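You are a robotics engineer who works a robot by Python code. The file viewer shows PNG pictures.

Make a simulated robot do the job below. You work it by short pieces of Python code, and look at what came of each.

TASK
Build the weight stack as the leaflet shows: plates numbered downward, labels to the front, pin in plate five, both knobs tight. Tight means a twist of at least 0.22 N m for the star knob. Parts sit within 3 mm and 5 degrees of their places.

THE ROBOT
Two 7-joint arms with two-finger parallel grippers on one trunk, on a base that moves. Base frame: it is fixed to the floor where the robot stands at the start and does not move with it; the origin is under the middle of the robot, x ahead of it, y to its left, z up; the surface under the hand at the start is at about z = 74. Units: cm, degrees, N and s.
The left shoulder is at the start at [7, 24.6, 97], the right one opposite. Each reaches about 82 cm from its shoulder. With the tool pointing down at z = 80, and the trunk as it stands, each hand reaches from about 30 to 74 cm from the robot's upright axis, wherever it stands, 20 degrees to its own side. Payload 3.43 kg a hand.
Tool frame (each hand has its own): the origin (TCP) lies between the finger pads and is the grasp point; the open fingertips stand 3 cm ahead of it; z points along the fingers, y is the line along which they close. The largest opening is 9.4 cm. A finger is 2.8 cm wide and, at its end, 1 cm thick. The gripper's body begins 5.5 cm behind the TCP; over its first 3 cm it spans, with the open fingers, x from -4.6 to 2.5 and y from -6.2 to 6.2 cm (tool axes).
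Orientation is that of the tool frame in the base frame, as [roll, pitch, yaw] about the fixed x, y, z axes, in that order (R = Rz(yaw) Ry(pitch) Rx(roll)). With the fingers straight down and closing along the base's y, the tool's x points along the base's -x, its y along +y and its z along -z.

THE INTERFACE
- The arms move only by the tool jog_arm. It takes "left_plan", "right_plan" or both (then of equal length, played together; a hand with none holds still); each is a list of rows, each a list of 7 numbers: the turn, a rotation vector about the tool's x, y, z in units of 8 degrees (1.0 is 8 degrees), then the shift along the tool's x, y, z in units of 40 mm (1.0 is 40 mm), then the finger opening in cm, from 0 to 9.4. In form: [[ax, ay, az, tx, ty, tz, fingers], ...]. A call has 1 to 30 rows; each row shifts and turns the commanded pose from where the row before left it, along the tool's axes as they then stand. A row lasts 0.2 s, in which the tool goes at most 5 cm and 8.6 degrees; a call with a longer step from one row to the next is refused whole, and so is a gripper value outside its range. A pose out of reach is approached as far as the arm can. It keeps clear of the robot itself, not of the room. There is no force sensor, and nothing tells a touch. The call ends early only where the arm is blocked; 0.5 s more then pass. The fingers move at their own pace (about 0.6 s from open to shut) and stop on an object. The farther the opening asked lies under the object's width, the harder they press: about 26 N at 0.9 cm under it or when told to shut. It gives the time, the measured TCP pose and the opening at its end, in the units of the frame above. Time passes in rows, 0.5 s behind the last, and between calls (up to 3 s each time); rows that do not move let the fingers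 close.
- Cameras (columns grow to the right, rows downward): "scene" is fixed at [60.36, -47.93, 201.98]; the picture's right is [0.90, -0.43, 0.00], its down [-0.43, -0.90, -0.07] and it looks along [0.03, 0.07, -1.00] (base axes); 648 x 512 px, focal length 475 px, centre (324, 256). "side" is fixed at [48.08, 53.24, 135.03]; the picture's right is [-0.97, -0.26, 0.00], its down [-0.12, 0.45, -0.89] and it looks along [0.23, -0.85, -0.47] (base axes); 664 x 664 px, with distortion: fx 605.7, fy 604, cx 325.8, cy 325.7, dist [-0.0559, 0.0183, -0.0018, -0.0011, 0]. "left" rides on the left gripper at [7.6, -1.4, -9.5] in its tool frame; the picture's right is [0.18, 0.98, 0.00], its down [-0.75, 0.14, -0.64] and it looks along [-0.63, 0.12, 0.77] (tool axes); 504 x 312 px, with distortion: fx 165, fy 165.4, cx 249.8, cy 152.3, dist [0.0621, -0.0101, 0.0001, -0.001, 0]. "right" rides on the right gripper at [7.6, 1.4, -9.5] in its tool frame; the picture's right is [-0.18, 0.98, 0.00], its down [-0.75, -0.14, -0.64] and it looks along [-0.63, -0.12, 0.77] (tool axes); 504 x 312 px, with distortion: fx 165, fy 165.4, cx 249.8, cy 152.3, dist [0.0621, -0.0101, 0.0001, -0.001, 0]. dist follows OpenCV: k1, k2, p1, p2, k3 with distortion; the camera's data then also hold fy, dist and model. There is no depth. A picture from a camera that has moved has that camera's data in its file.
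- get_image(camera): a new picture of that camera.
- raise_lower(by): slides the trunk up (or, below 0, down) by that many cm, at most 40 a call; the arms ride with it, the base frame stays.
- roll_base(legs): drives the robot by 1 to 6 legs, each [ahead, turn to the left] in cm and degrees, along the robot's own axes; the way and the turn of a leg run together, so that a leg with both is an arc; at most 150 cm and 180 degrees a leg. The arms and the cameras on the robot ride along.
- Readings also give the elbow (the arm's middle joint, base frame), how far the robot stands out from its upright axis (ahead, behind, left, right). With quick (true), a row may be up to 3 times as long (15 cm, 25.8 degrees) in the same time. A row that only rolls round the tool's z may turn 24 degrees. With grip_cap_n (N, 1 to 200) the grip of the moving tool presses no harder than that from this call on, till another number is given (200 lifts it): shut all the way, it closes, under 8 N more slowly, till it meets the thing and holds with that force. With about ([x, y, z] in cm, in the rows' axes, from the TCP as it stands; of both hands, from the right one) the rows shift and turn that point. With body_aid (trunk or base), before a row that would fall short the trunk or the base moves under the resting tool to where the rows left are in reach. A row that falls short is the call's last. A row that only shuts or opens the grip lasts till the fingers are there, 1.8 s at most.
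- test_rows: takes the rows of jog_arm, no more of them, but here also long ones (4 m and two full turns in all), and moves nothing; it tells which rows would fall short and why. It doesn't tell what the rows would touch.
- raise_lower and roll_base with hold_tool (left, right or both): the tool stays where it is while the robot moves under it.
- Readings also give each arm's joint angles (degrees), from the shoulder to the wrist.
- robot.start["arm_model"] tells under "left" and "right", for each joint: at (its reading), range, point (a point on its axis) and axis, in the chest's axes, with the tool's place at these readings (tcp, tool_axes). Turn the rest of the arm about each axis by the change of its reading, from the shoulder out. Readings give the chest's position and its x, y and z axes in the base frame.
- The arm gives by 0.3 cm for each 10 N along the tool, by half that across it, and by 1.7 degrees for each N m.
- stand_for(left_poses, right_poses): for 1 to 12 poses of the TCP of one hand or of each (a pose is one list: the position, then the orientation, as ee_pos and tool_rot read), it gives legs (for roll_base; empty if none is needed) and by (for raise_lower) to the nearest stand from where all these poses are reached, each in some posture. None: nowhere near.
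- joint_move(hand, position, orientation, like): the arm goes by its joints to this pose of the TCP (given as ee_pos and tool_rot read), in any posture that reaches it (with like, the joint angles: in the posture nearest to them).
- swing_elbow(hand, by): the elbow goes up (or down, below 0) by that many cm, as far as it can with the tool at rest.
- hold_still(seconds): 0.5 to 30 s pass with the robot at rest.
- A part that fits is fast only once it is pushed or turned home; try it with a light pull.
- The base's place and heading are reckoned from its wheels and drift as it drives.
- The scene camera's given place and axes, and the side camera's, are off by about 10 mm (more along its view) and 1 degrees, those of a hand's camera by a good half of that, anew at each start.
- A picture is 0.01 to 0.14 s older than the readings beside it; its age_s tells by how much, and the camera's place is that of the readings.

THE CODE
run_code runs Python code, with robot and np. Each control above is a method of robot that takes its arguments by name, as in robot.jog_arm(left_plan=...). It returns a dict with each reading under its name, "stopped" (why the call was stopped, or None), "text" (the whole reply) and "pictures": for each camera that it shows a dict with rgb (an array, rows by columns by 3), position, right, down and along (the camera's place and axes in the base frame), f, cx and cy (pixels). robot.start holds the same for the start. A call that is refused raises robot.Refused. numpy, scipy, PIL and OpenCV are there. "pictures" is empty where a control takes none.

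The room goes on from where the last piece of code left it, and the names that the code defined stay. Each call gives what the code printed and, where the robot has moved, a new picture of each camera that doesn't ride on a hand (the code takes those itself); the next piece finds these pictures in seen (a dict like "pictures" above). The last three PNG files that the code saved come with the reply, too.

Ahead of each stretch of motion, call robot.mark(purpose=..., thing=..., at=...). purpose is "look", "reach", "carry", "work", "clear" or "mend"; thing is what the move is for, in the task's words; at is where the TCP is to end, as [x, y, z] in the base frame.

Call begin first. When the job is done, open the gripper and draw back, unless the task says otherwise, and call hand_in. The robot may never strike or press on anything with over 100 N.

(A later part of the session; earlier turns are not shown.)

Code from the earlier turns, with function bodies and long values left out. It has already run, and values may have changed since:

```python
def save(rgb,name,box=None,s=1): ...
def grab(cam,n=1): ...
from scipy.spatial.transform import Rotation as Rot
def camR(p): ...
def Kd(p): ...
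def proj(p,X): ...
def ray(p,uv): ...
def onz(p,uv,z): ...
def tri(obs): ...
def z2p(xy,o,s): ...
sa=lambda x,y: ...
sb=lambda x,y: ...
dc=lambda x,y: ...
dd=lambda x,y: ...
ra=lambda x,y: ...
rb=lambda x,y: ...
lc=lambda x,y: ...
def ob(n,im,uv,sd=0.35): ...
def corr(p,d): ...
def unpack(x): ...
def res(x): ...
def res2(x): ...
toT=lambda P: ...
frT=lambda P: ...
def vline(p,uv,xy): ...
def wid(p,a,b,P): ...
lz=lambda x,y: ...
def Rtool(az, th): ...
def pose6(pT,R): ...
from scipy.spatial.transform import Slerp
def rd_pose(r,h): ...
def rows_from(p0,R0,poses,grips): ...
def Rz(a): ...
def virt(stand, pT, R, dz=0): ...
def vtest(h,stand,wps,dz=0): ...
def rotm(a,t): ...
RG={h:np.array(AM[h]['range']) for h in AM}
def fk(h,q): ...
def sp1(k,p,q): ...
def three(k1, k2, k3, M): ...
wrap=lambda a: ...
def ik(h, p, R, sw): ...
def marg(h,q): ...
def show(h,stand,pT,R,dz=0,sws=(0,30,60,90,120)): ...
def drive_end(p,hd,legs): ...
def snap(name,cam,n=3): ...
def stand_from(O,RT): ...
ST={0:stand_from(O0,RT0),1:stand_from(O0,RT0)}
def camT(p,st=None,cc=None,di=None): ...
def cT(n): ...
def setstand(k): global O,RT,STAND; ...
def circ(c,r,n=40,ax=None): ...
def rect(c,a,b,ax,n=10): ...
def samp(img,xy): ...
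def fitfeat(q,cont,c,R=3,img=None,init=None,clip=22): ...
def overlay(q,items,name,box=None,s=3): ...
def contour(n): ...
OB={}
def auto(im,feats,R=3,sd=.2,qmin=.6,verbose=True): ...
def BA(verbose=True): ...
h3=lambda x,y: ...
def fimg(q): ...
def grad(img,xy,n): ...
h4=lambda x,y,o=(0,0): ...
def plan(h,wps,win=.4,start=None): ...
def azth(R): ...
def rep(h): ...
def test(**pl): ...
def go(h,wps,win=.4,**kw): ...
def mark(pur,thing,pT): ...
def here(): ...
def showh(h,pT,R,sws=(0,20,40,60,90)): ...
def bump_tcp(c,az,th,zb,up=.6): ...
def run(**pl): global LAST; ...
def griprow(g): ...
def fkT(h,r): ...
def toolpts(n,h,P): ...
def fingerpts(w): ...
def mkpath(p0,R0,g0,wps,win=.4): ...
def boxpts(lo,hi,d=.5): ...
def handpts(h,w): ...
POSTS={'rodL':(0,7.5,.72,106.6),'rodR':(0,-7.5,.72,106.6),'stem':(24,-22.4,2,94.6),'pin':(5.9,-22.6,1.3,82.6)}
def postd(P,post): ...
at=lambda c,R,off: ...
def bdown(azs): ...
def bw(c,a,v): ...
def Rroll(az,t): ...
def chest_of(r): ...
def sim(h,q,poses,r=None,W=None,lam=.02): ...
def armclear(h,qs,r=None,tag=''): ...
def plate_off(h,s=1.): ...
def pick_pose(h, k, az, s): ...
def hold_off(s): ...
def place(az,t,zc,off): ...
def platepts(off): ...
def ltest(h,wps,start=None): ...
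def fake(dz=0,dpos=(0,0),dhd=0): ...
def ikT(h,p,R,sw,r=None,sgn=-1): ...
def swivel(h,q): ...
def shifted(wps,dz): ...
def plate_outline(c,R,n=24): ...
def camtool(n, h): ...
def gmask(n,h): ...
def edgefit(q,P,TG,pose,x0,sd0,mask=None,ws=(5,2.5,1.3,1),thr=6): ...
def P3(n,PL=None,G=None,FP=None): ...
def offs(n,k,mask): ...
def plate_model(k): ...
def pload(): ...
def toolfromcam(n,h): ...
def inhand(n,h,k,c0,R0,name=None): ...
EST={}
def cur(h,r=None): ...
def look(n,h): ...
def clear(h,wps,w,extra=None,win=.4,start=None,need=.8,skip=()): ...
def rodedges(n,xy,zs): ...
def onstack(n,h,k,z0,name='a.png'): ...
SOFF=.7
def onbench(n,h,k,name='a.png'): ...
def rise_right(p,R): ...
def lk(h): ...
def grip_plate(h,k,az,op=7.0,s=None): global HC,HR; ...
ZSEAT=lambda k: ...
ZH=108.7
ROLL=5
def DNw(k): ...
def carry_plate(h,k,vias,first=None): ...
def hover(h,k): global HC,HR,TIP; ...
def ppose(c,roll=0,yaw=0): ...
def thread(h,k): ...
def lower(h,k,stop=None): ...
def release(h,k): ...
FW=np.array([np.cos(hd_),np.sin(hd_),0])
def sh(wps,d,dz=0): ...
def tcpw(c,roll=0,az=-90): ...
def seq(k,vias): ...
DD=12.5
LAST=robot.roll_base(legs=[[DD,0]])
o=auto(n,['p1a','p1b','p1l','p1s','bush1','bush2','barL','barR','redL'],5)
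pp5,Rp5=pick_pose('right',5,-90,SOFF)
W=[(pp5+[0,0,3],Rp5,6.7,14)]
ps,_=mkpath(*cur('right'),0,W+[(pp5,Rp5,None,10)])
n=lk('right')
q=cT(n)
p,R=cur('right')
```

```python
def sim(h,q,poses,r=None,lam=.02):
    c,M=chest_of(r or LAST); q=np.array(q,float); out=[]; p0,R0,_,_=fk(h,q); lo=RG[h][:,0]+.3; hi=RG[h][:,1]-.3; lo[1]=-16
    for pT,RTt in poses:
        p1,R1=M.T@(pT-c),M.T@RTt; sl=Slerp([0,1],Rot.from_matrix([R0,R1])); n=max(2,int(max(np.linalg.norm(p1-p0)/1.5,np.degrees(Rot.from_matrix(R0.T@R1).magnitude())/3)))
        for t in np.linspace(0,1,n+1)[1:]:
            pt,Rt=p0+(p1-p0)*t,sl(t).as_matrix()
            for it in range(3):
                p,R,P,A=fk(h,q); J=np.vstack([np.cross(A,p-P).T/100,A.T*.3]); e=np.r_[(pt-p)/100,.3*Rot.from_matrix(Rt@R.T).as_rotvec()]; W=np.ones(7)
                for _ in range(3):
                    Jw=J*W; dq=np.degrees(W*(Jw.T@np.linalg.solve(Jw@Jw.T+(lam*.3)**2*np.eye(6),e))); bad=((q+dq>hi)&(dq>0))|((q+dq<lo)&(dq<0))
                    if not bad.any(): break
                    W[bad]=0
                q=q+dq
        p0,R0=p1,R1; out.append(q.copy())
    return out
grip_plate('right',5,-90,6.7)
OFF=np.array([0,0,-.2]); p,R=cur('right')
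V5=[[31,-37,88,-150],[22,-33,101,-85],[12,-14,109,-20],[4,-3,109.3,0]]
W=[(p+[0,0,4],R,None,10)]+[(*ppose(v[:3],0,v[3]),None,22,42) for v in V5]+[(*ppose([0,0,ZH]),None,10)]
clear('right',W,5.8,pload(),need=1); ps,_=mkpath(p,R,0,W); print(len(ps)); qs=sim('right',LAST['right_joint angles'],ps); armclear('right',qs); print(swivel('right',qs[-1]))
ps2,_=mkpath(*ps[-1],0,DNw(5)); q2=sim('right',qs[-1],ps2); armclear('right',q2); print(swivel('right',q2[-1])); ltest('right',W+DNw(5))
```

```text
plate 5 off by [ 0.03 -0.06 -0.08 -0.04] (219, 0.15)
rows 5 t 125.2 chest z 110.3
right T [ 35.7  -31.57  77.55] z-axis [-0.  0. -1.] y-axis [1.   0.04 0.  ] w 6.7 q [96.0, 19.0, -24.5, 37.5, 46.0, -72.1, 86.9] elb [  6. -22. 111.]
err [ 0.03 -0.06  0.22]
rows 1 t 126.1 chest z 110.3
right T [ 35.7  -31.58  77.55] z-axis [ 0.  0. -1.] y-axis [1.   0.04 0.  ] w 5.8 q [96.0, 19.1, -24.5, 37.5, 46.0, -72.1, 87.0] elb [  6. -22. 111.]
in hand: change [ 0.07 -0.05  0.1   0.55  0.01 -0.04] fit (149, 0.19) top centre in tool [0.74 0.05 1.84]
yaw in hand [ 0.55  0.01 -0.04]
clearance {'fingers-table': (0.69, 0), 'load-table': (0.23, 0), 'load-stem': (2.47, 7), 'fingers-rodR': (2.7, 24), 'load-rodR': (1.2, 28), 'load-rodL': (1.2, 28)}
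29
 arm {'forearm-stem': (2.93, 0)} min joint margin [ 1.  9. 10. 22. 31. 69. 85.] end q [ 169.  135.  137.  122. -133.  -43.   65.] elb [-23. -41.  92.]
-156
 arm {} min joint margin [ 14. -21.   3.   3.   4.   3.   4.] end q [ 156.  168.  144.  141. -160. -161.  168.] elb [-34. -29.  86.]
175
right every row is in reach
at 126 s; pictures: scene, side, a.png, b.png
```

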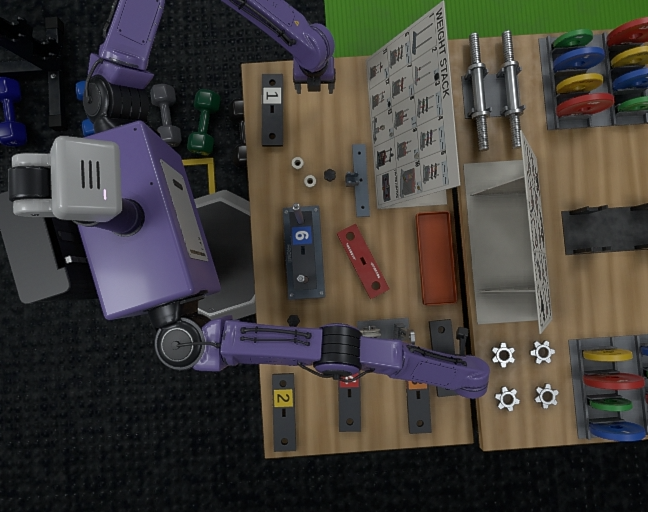

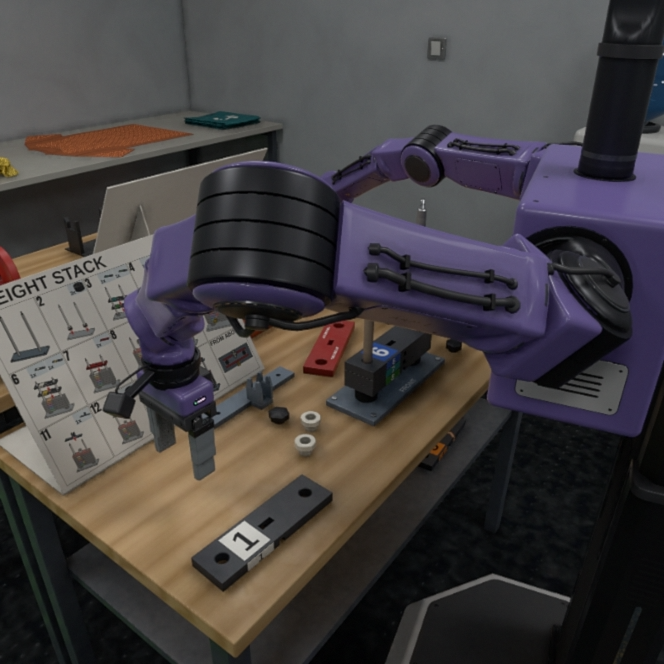

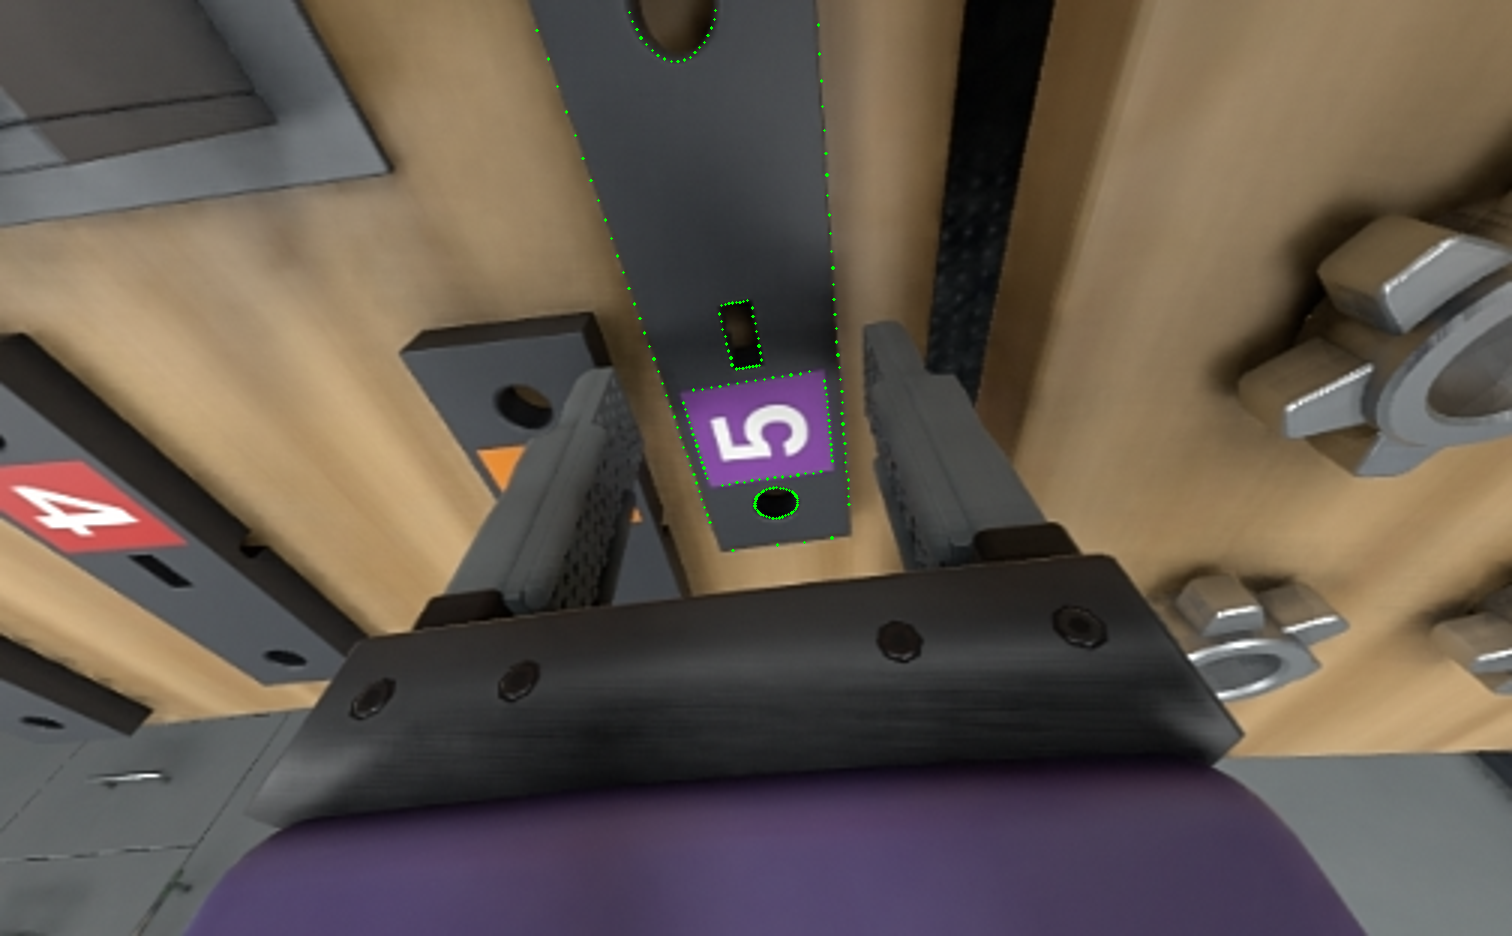

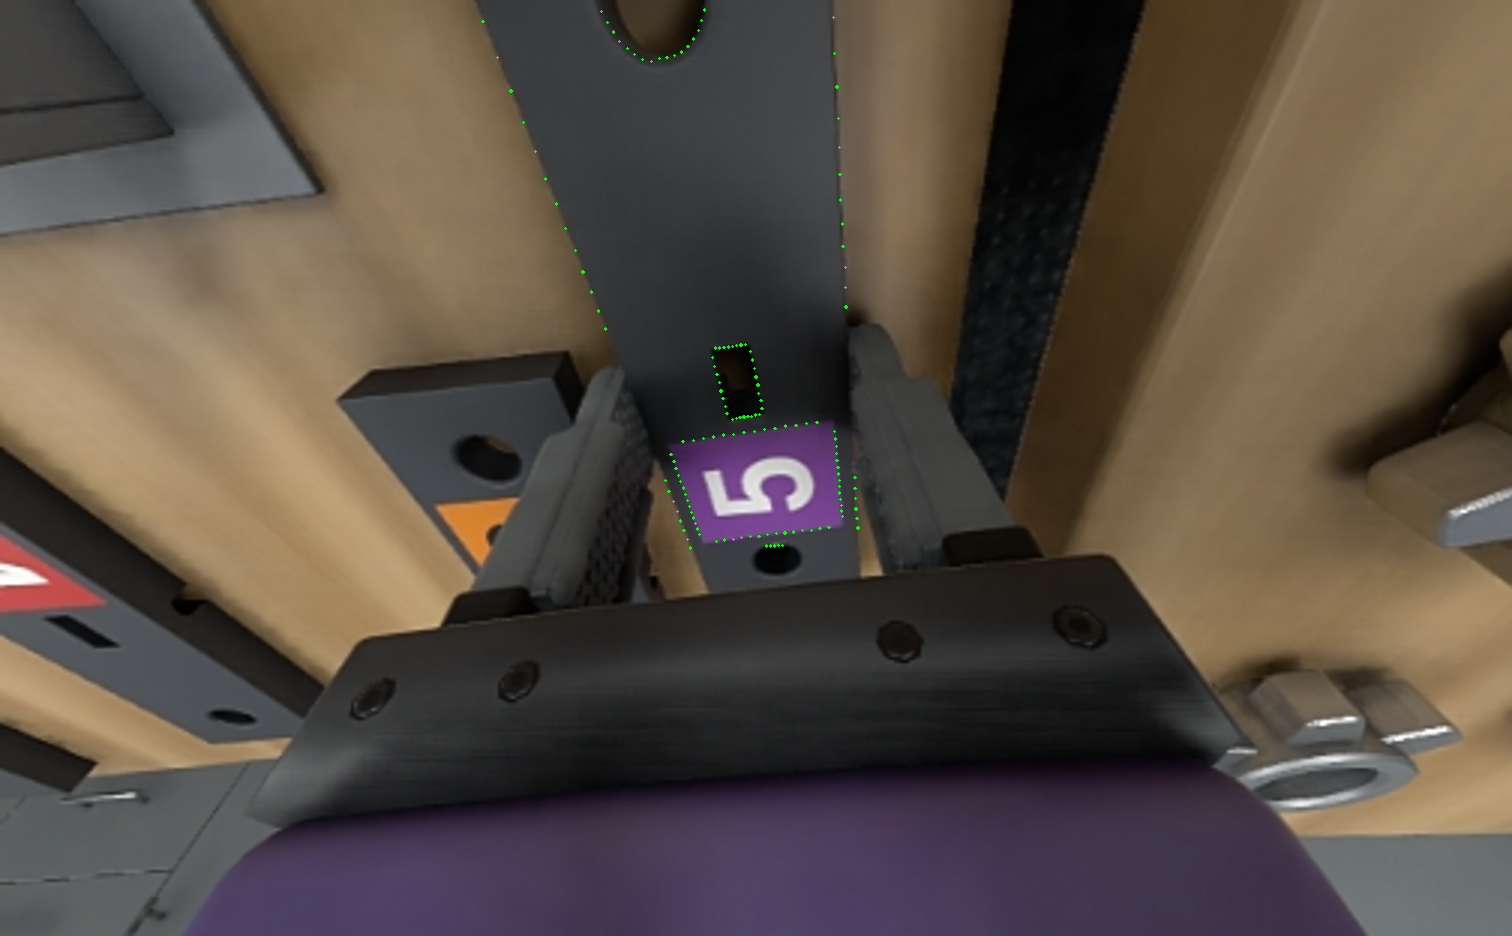

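```python
top=ppose([0,0,ZH])
for dz in(0,-6):
  r=fake(dz)
  for sw in(20,30,40,50,60):
    q0=ikT('right',*top,sw,r)
    if q0 is None: continue
    print(dz,sw,q0.round(0))
    if q0[0]<171:
        ps2,_=mkpath(*top,0,DNw(5)); q2=sim('right',q0,ps2,r); armclear('right',q2,r,'     sw%d'%swivel('right',q2[-1]))
for i in range(0,len(qs),2): print(i,ps[i][0].round(0),qs[i].round(0),swivel('right',qs[i]))
```

```text
0 30 [175.  28.  42. 123.   1. -89.   2.]
0 40 [167.  35.  50. 123.  -4. -95.  11.]
     sw34 arm {'wrist-rodL': (1.26, 20), 'forearm-rodL': (1.76, 20), 'forearm-rodR': (0.79, 20), 'wrist-rodR': (2.67, 20)} min joint margin [  3.  41.  97.   5. 101.  70. 147.] end q [143.  18.  35. 138. -63. -44.  25.] elb [ -2. -20. 131.]
0 50 [ 157.   40.   60.  123.   -8. -101.   21.]
     sw51 arm {'wrist-rodL': (1.26, 20), 'forearm-rodR': (-0.96, 20), 'forearm-rodL': (1.76, 20), 'wrist-rodR': (2.67, 20)} min joint margin [ 13.  54.  87.   5.  95.  63. 138.] end q [131.  31.  44. 138. -69. -61.  34.] elb [  1. -26. 126.]
0 60 [ 146.   44.   71.  123.  -11. -109.   30.]
     sw66 arm {'wrist-rodL': (1.26, 20), 'forearm-rodR': (-2.66, 20), 'forearm-rodL': (1.76, 20), 'wrist-rodR': (2.67, 20)} min joint margin [ 24.  63.  76.   5.  93.  56. 133.] end q [117.  40.  55. 138. -71. -77.  39.] elb [  3. -29. 120.]
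-6 30 [ 177.   28.   44.  114.   10. -102.    5.]
-6 40 [ 169.   34.   53.  114.    5. -107.   14.]
     sw40 arm {'wrist-rodL': (1.26, 20), 'forearm-rodR': (-0.43, 20), 'forearm-rodL': (1.76, 20), 'wrist-rodR': (2.67, 20)} min joint margin [  1.  51.  94.   5. 115.  58. 152.] end q [148.  28.  42. 139. -49. -58.  20.] elb [ -4. -26. 126.]
-6 50 [ 160.   39.   63.  114.    2. -113.   24.]
     sw55 arm {'wrist-rodL': (1.26, 20), 'forearm-rodR': (-2.06, 20), 'forearm-rodL': (1.76, 20), 'wrist-rodR': (2.67, 20)} min joint margin [ 10.  60.  84.   5. 109.  52. 142.] end q [136.  37.  51. 139. -55. -72.  30.] elb [ -1. -29. 121.]
-6 60 [ 149.   42.   75.  114.    0. -120.   34.]
     sw68 arm {'forearm-rodR': (-3.55, 20), 'wrist-rodL': (1.26, 20), 'forearm-rodL': (1.76, 20), 'wrist-rodR': (2.67, 20)} min joint margin [ 21.  65.  72.   5. 107.  44. 134.] end q [122.  45.  64. 139. -57. -86.  38.] elb [  1. -31. 115.]
0 [ 36. -32.  78.] [ 97.  19. -25.  39.  46. -72.  87.] -23
2 [ 35. -32.  82.] [104.  18. -26.  45.  45. -72.  84.] -22
4 [ 33. -35.  87.] [115.  20. -28.  55.  41. -72.  66.] -18
6 [ 31. -37.  92.] [126.  20. -30.  63.  36. -73.  48.] -13
8 [ 29. -36.  95.] [135.  19. -30.  72.  31. -72.  33.] -10
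10 [ 26. -35.  98.] [143.  17. -30.  79.  26. -72.  20.] -5
12 [ 24. -34. 101.] [152.  16. -29.  85.  21. -74.   7.] -1
14 [ 22. -31. 104.] [160.  15. -26.  92.  17. -75.  -3.] 4
16 [ 19. -26. 106.] [167.  12. -21. 100.  14. -76. -12.] 7
18 [ 17. -21. 108.] [169.  -4. -23. 106.  31. -78. -33.] -9
20 [ 14. -16. 110.] [169. -14. -23. 106.  43. -86. -48.] -19
22 [ 10. -11. 112.] [169. -14. -14. 102.  44. -92. -50.] -18
24 [  5.  -4. 112.] [169. -14.   1.  99.  43. -95. -45.] -15
26 [  2.  -0. 112.] [ 169.  135.  137.  122. -133.  -43.   65.] -156
28 [  0.   1. 111.] [ 169.  135.  137.  122. -133.  -43.   65.] -156
at 126 s; pictures: none, as the robot has not moved
```

```python
BK=6.
V5=[[32,-37,88,-150],[26,-34,101,-85],[18,-14,109,-20],[10,-2,109.3,0]]
hv=ppose([0,0,ZH+.3]); W=[(p+[0,0,4],R,None,10)]+[(*ppose(v[:3],0,v[3]),None,22,42) for v in V5]+[(hv[0]+BK*FW,hv[1],None,10)]
clear('right',W,5.8,pload(),need=1); ps,_=mkpath(p,R,0,W); qs=sim('right',LAST['right_joint angles'],ps); armclear('right',qs); print(len(ps),swivel('right',qs[-1]))
for i in range(16,len(qs),2): print(i,ps[i][0].round(0),qs[i].round(0),swivel('right',qs[i]))
assert ltest('right',W+sh(DNw(5),-BK))
mark('carry','plate 5',DNw(5)[-1][0]); go('right',W); print(swivel('right',np.array(LAST['right_joint angles'])))
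r=fake(0,-BK*FW[:2]); ps2,_=mkpath(*hv,0,DNw(5)); armclear('right',sim('right',LAST['right_joint angles'],ps2,r),r)
```

```text
clearance {'fingers-table': (0.7, 0), 'load-table': (0.23, 0), 'load-stem': (2.92, 8), 'load-rodR': (2.58, 28), 'load-rodL': (2.62, 28)}
 arm {'forearm-stem': (2.93, 0)} min joint margin [  1.  15.  97.  32. 118.  64.  85.] end q [159.  31.  50. 112.  -7. -97.   7.] elb [ -8. -28. 134.]
29 43
16 [ 24. -26. 107.] [159.  14. -18.  88.  17. -80. -12.] 6
18 [ 21. -21. 109.] [165.  12. -12.  94.  15. -82. -20.] 9
20 [ 19. -16. 111.] [169.  11.  -4.  97.  14. -85. -27.] 11
22 [ 16.  -9. 112.] [169.  -8.  -7.  98.  35. -88. -46.] -10
24 [ 11.  -3. 112.] [ 158.   38.   44.  110.  -11. -100.    4.] 49
26 [  7.   1. 112.] [158.  33.  48. 110.  -8. -98.   6.] 45
28 [  6.   2. 112.] [159.  31.  50. 112.  -7. -97.   7.] 43
right every row is in reach
rows 29 t 134.4 chest z 110.39
right T [  5.89   1.84 111.69] z-axis [-0.    0.01 -1.  ] y-axis [-1.  0.  0.] w 5.8 q [145.3, 39.4, 65.4, 112.2, -13.1, -107.1, 21.1] elb [ -4. -31. 129.]
59
 arm {'wrist-rodL': (1.26, 20), 'forearm-rodR': (-1.82, 20), 'forearm-rodL': (1.76, 20), 'wrist-rodR': (2.67, 20)} min joint margin [ 25.  59.  82.  16.  97.  57. 144.] end q [119.  36.  53. 127. -67. -73.  28.] elb [ -2. -29. 121.]
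at 134 s; pictures: scene, side
```

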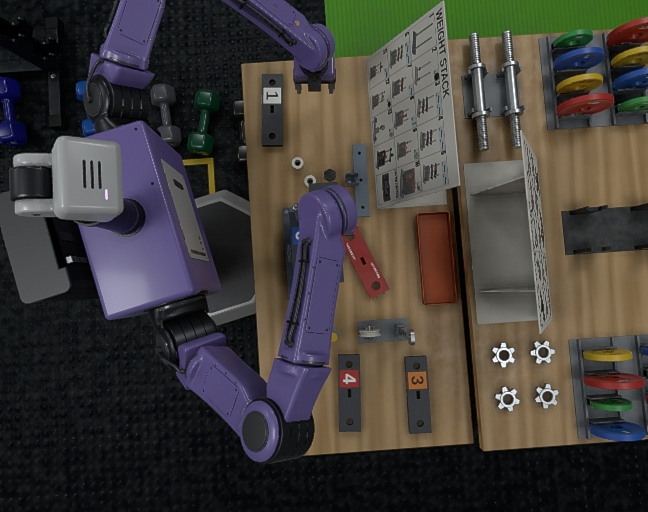

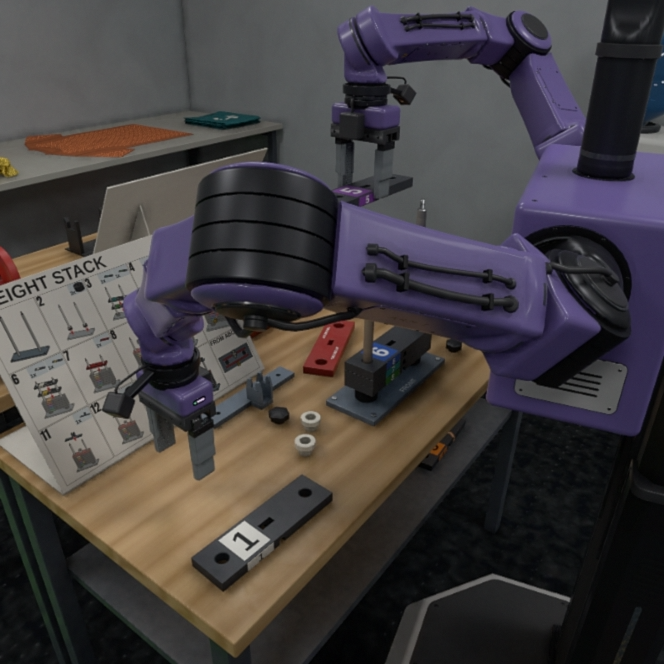

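```python
r=fake(0,-BK*FW[:2])
for sw in(28,32,36,40):
    q0=ikT('right',*hv,sw,r); q2=sim('right',q0,ps2,r); c,M=chest_of(r); armclear('right',q2,r,'sw %d j1 %.0f elbow z %.1f'%(sw,q0[0],(c+M@fk('right',q0)[2][3])[2]))
LAST=robot.roll_base(legs=[[-BK,0]]); print(LAST['stopped'],LAST['robot x, y, heading'])
ST[3]=ST[2].copy(); setstand(3); rep('right')
LAST=robot.swing_elbow(hand='right',by=7); print(LAST['text'][-300:]); rep('right'); print(swivel('right',np.array(LAST['right_joint angles'])))
n=lk('left'); o=auto(n,['p1a','p1b','p1l','p1s','bush1','bush2'],5); overlay(cT(n),o,'b.png',s=2); nL=n
nR=lk('right'); q=cT(nR); o=auto(nR,['redL','redR','reds','barR'],4); overlay(q,o+[(proj(q,circ(np.array([0,-7.5,104.7]),.8)[0]),'red')],'a.png')
```

```text
sw 28 j1 169 elbow z 137.0 arm {'wrist-rodL': (1.26, 20), 'forearm-rodL': (1.76, 20), 'forearm-rodR': (2.09, 20), 'wrist-rodR': (2.67, 20)} min joint margin [  1.  27. 109.  16. 124.  76. 165.] end q [146.   4.  27. 127. -40. -32.  -4.] elb [-10. -16. 133.]
sw 32 j1 166 elbow z 136.3 arm {'wrist-rodL': (1.26, 20), 'forearm-rodL': (1.76, 20), 'forearm-rodR': (1.73, 20), 'wrist-rodR': (2.67, 20)} min joint margin [  4.  31. 106.  16. 118.  74. 169.] end q [144.   8.  29. 127. -46. -36.   3.] elb [ -9. -18. 132.]
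sw 36 j1 164 elbow z 135.4 arm {'wrist-rodL': (1.26, 20), 'forearm-rodL': (1.76, 20), 'forearm-rodR': (1.28, 20), 'wrist-rodR': (2.67, 20)} min joint margin [  6.  36. 103.  16. 112.  72. 163.] end q [141.  13.  31. 127. -52. -41.   9.] elb [ -8. -20. 131.]
sw 40 j1 161 elbow z 134.6 arm {'wrist-rodL': (1.26, 20), 'forearm-rodL': (1.76, 20), 'forearm-rodR': (0.75, 20), 'wrist-rodR': (2.67, 20)} min joint margin [  9.  41. 100.  16. 108.  70. 158.] end q [138.  18.  34. 127. -56. -47.  14.] elb [ -6. -22. 130.]
None [23.07, -21.1, -8.4]
right T [ -0.04   0.5  111.66] z-axis [ 0.  0. -1.] y-axis [-1.  0. -0.] w 5.8 q [145.4, 39.1, 65.3, 112.1, -13.1, -107.2, 21.2] elb [-10. -32. 130.]
 -91.1, -1.1]
right_elbow: [33.32, -58.56, 135.99]
trunk travel left (down, up): [-68.3, 15.7]
robot x, y, heading: [23.06, -21.1, -8.4]
stands out: [54.7, 27.2, 52.3, 43.0]
chest position: [23.24, -21.08, 110.34]
chest axes: [[0.989, -0.148, -0.0007], [0.148, 0.989, -0.0003], [0.0007, 0.0002, 1.0]]
right T [ -0.04   0.54 111.77] z-axis [ 0.    0.01 -1.  ] y-axis [-1.  0. -0.] w 5.8 q [166.2, 26.0, 41.9, 112.2, -2.3, -91.1, -1.1] elb [-17. -28. 136.]
34
L34 p1a[ 1.1 -0.1]r0.3q0.9 p1l[ 0.7 -0.2]r0.0q1.0 p1s[ 0.5 -0.4]r-0.1q0.8
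R35 redR[-0.3  0.3]r0.3q0.8 reds[-1.4  0. ]r-0.6q0.7 barR[-0.3  0.1]r-0.4q1.0
at 137 s; pictures: scene, side, b.png, a.png
```

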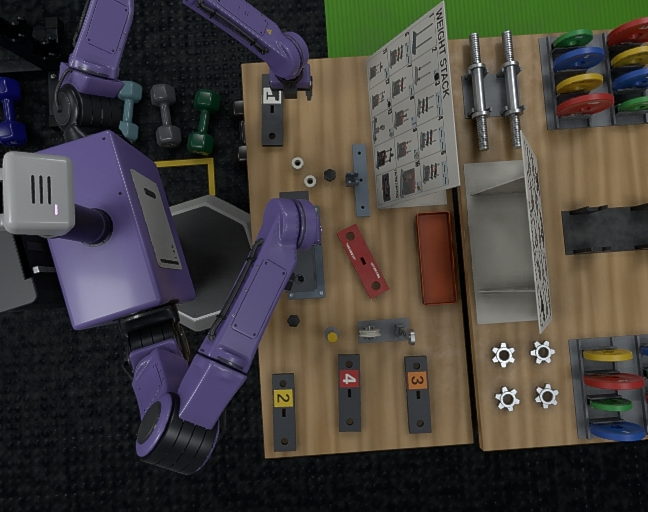

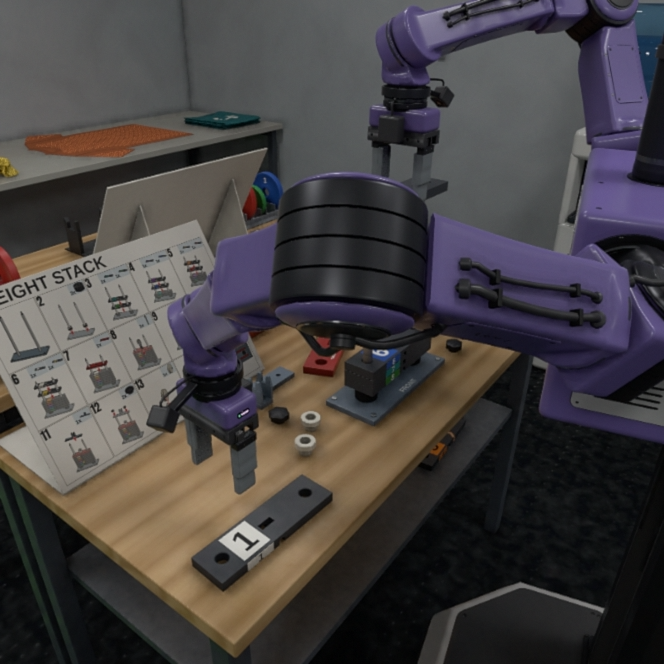

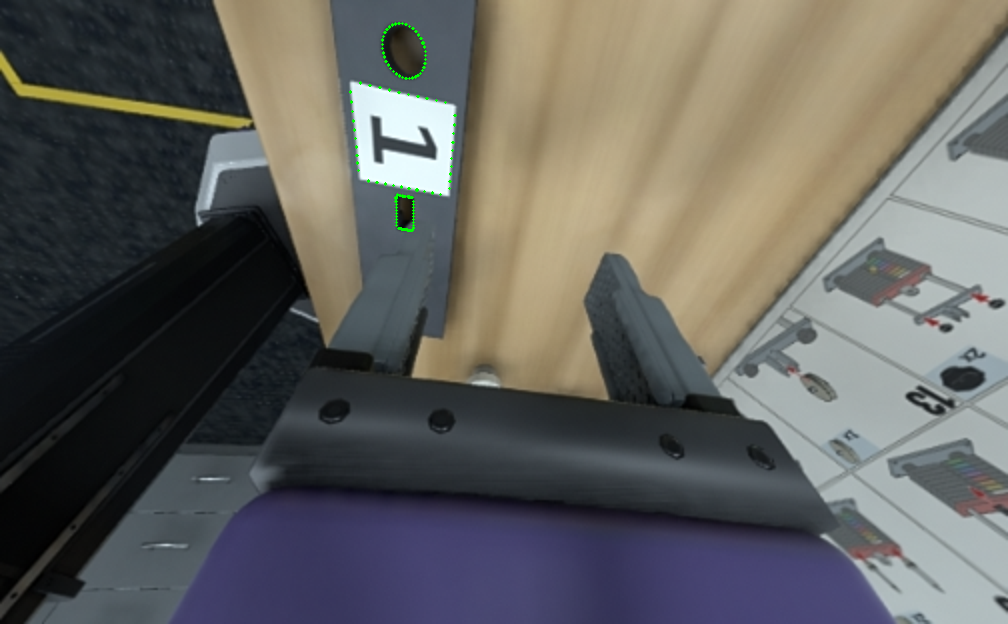

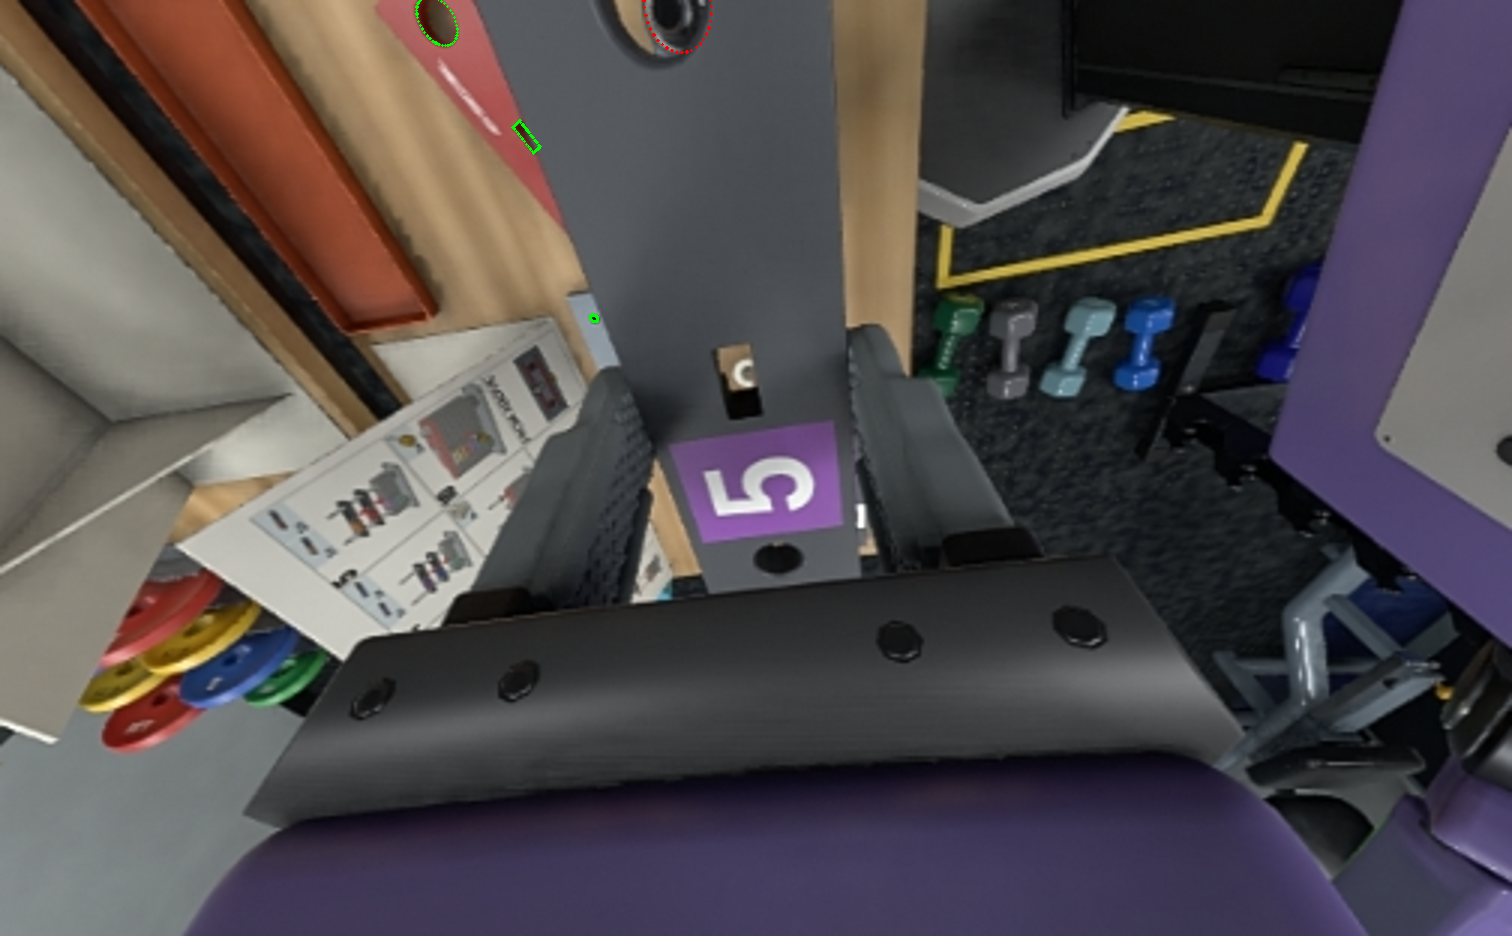

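```python
OB[nR].pop('reds',None); q=cT(nR); tip=np.array([0,-7.5,106.6]); f=fitfeat(q,circ(tip,.3),tip,3.5); OB[nR]['rodRtip']=(f['uv'],.5); print(f['d'])
BA(); EST.clear(); hover('right',5)
_armclear=armclear
def armclear(h,qs,r=None,tag='',need=None):
    c,M=chest_of(r or LAST); best={}
    for i,q in enumerate(qs):
        _,_,P,A=fk(h,q); Wr=c+M@P[5]; E=c+M@P[3]; d=(E-Wr)/np.linalg.norm(E-Wr)
        for n,(u,v,rr,zt_) in POSTS.items():
            Z=np.c_[np.full(40,u),np.full(40,v),np.linspace(75,zt_,40)]; s=np.clip((Z-Wr)@d,0,33); rad=np.where(Z[:,2]>104.9,.4,rr)
            dw=(np.linalg.norm(Z-Wr,axis=1)-rad).min()-5; df=(np.linalg.norm(Z-Wr-np.outer(s,d),axis=1)-rad).min()-4.5
            for k,x in(('wrist',dw),('forearm',df)):
                if x<best.get(k+'-'+n,(3,))[0]: best[k+'-'+n]=(round(float(x),2),i)
    mm=np.array([marg(h,q) for q in qs]); print(tag,'arm',best,'joint margin',mm.min(0).round(0),'end q',qs[-1].round(0),'elb',E.round(0))
    m=min([v[0] for v in best.values()]+[3])
    if need is not None and m<need: raise RuntimeError('arm too close')
    return m
def lower(h,k):
    W=DNw(k)[1:]; clear(h,W,5.8,need=.4); ps,_=mkpath(*cur(h),0,W); armclear(h,sim(h,LAST[h+'_joint angles'],ps),need=.7)
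    go(h,W); e=cur(h)[0]-W[-1][0]; print('err',e); assert abs(e).max()<.45
assert abs(TIP).max()<.2
OFF=np.array([TIP[0],TIP[1],-.2]); thread('right',5); lower('right',5); release('right',5)
```

```text
[-0.84  1.06]
chi2 120 of 588
left [-0.51  0.   -0.42  0.74 -0.29  0.05] sd [0.06 0.05 0.09 0.05 0.05 0.05]
right [ 0.09  0.08  0.07 -0.03  0.65 -0.17] sd [0.05 0.07 0.08 0.07 0.05 0.05]
stand [ 59.96 -39.12 -22.35] sd [0.06 0.05 0.13] {'zt': 75.63, 'zred': 75.56, 'lab': 3.77, 'labu': -0.0, 'su': 4.04, 'sv': 11.22, 'zs': 75.36, 'ztip': 106.58, 'hd': 7.5, 'hz': 0.1} sd zt 0.08
in hand: change [-0.01 -0.01  0.03  0.29  0.01  0.05] fit (147, 0.16) top centre in tool [0.75 0.06 1.82]
holes [array([ -0.15,   7.33, 109.09]), array([ -0.16,  -7.67, 108.95])] tip off [-0.    0.01  0.  ] dr 0.1 q 0.57
rows 9 t 139.6 chest z 110.34
right T [  0.02   0.82 107.16] z-axis [-0. -0. -1.] y-axis [-1.  0.  0.] w 5.8 q [155.8, 31.8, 48.4, 116.4, -14.5, -88.8, 6.6] elb [-13. -30. 133.]
err [-0.04  0.05 -0.05]
clearance {'body-rodL': (1.28, 7), 'camera-rodR': (0.67, 14)}
 arm {'wrist-rodL': (1.13, 14), 'forearm-rodL': (1.63, 14), 'forearm-rodR': (0.44, 14), 'wrist-rodR': (2.79, 14)} joint margin [ 15.  44.  99.  17. 105.  76. 156.] end q [136.  21.  37. 126. -59. -51.  16.] elb [ -6. -23. 128.]
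Traceback (most recent call last):
  File "code65", line 22, in <module>
    OFF=np.array([TIP[0],TIP[1],-.2]); thread('right',5); lower('right',5); release('right',5)
                                                          ~~~~~^^^^^^^^^^^
  File "code65", line 19, in lower
    W=DNw(k)[1:]; clear(h,W,5.8,need=.4); ps,_=mkpath(*cur(h),0,W); armclear(h,sim(h,LAST[h+'_joint angles'],ps),need=.7)
                                                                    ~~~~~~~~^^^^^^^^^^^^^^^^^^^^^^^^^^^^^^^^^^^^^^^^^^^^^
  File "code65", line 16, in armclear
    if need is not None and m<need: raise RuntimeError('arm too close')
                                    ^^^^^^^^^^^^^^^^^^^^^^^^^^^^^^^^^^^
RuntimeError: arm too close
at 140 s; pictures: scene, side, a.png
```

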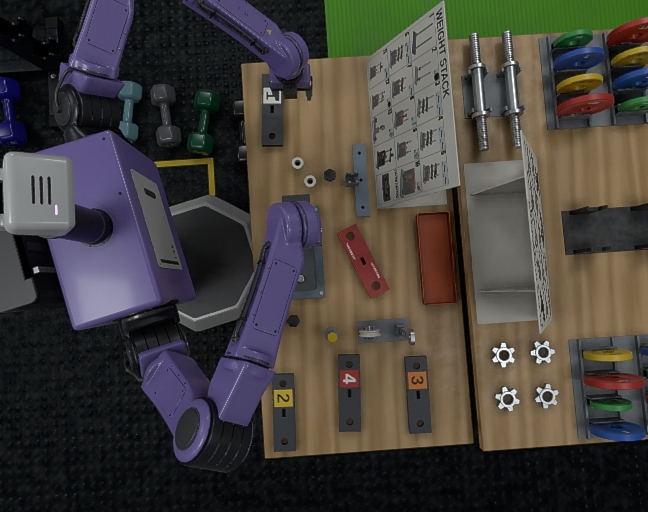

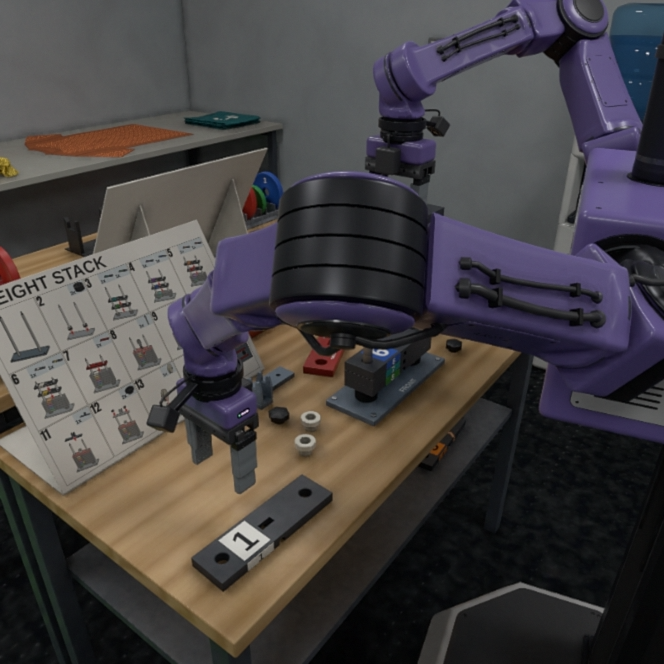

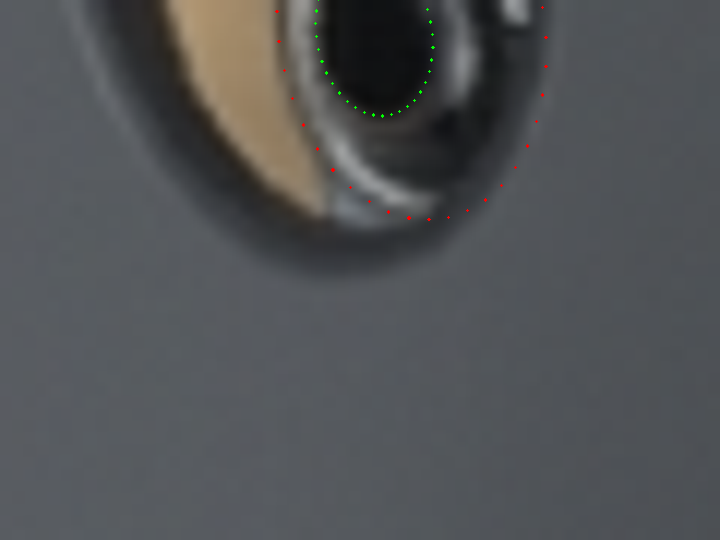

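```python
print(swivel('right',np.array(LAST['right_joint angles'])))
W=DNw(5)[1:3]+[(*ppose([0,0,91],ROLL),None,10)]; go('right',W); print('err',cur('right')[0]-W[-1][0],swivel('right',np.array(LAST['right_joint angles'])))
W=DNw(5)[3:]; ps,_=mkpath(*cur('right'),0,W); armclear('right',sim('right',LAST['right_joint angles'],ps))
```

```text
44
rows 10 t 142.0 chest z 110.14
right T [-0.18  0.67 93.55] z-axis [ 0.08 -0.01 -1.  ] y-axis [-1.    0.   -0.08] w 5.8 q [145.6, 26.7, 41.0, 127.3, -43.1, -62.4, 10.9] elb [ -9. -27. 131.]
err [-0.01 -0.1  -0.06] 41
 arm {'wrist-rodL': (1.13, 6), 'forearm-rodL': (1.63, 6), 'forearm-rodR': (0.5, 6), 'wrist-rodR': (2.79, 6)} joint margin [ 25.  44. 106.  17. 106. 102. 156.] end q [136.  21.  36. 126. -58. -51.  16.] elb [ -6. -23. 129.]
at 142 s; pictures: scene, side
```

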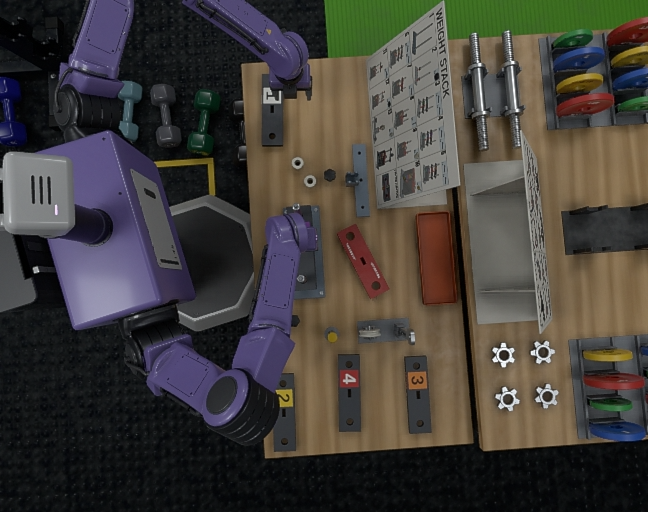

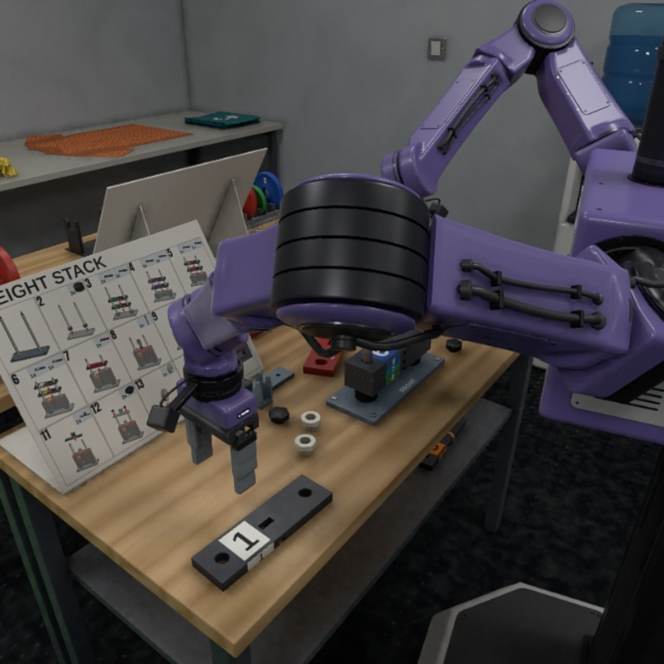

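```python
go('right',W); e=cur('right')[0]-W[-1][0]; print('err',e); assert abs(e).max()<.45
release('right',5); S=grab('scene',4); save(S['rgb'],'a.png',(245,185,345,325),7)
```

```text
rows 7 t 143.6 chest z 110.37
right T [-0.15  0.8  86.28] z-axis [ 0.08 -0.01 -1.  ] y-axis [-1.    0.   -0.08] w 5.8 q [136.0, 20.9, 36.5, 126.2, -57.3, -51.2, 15.2] elb [ -5. -23. 129.]
err [0.01 0.03 0.17]
rows 1 t 144.4 chest z 110.37
right T [-0.08  0.65 86.26] z-axis [ 0.09 -0.01 -1.  ] y-axis [-1.    0.01 -0.09] w 7.21 q [136.2, 20.5, 36.2, 126.3, -57.9, -50.6, 16.1] elb [ -6. -23. 128.]
plate 5 top centre [-0.05 -0.03 84.08] turn [ 0.01 -0.   -0.09] (165, 0.15)
at 144 s; pictures: scene, side, b.png, a.png
```

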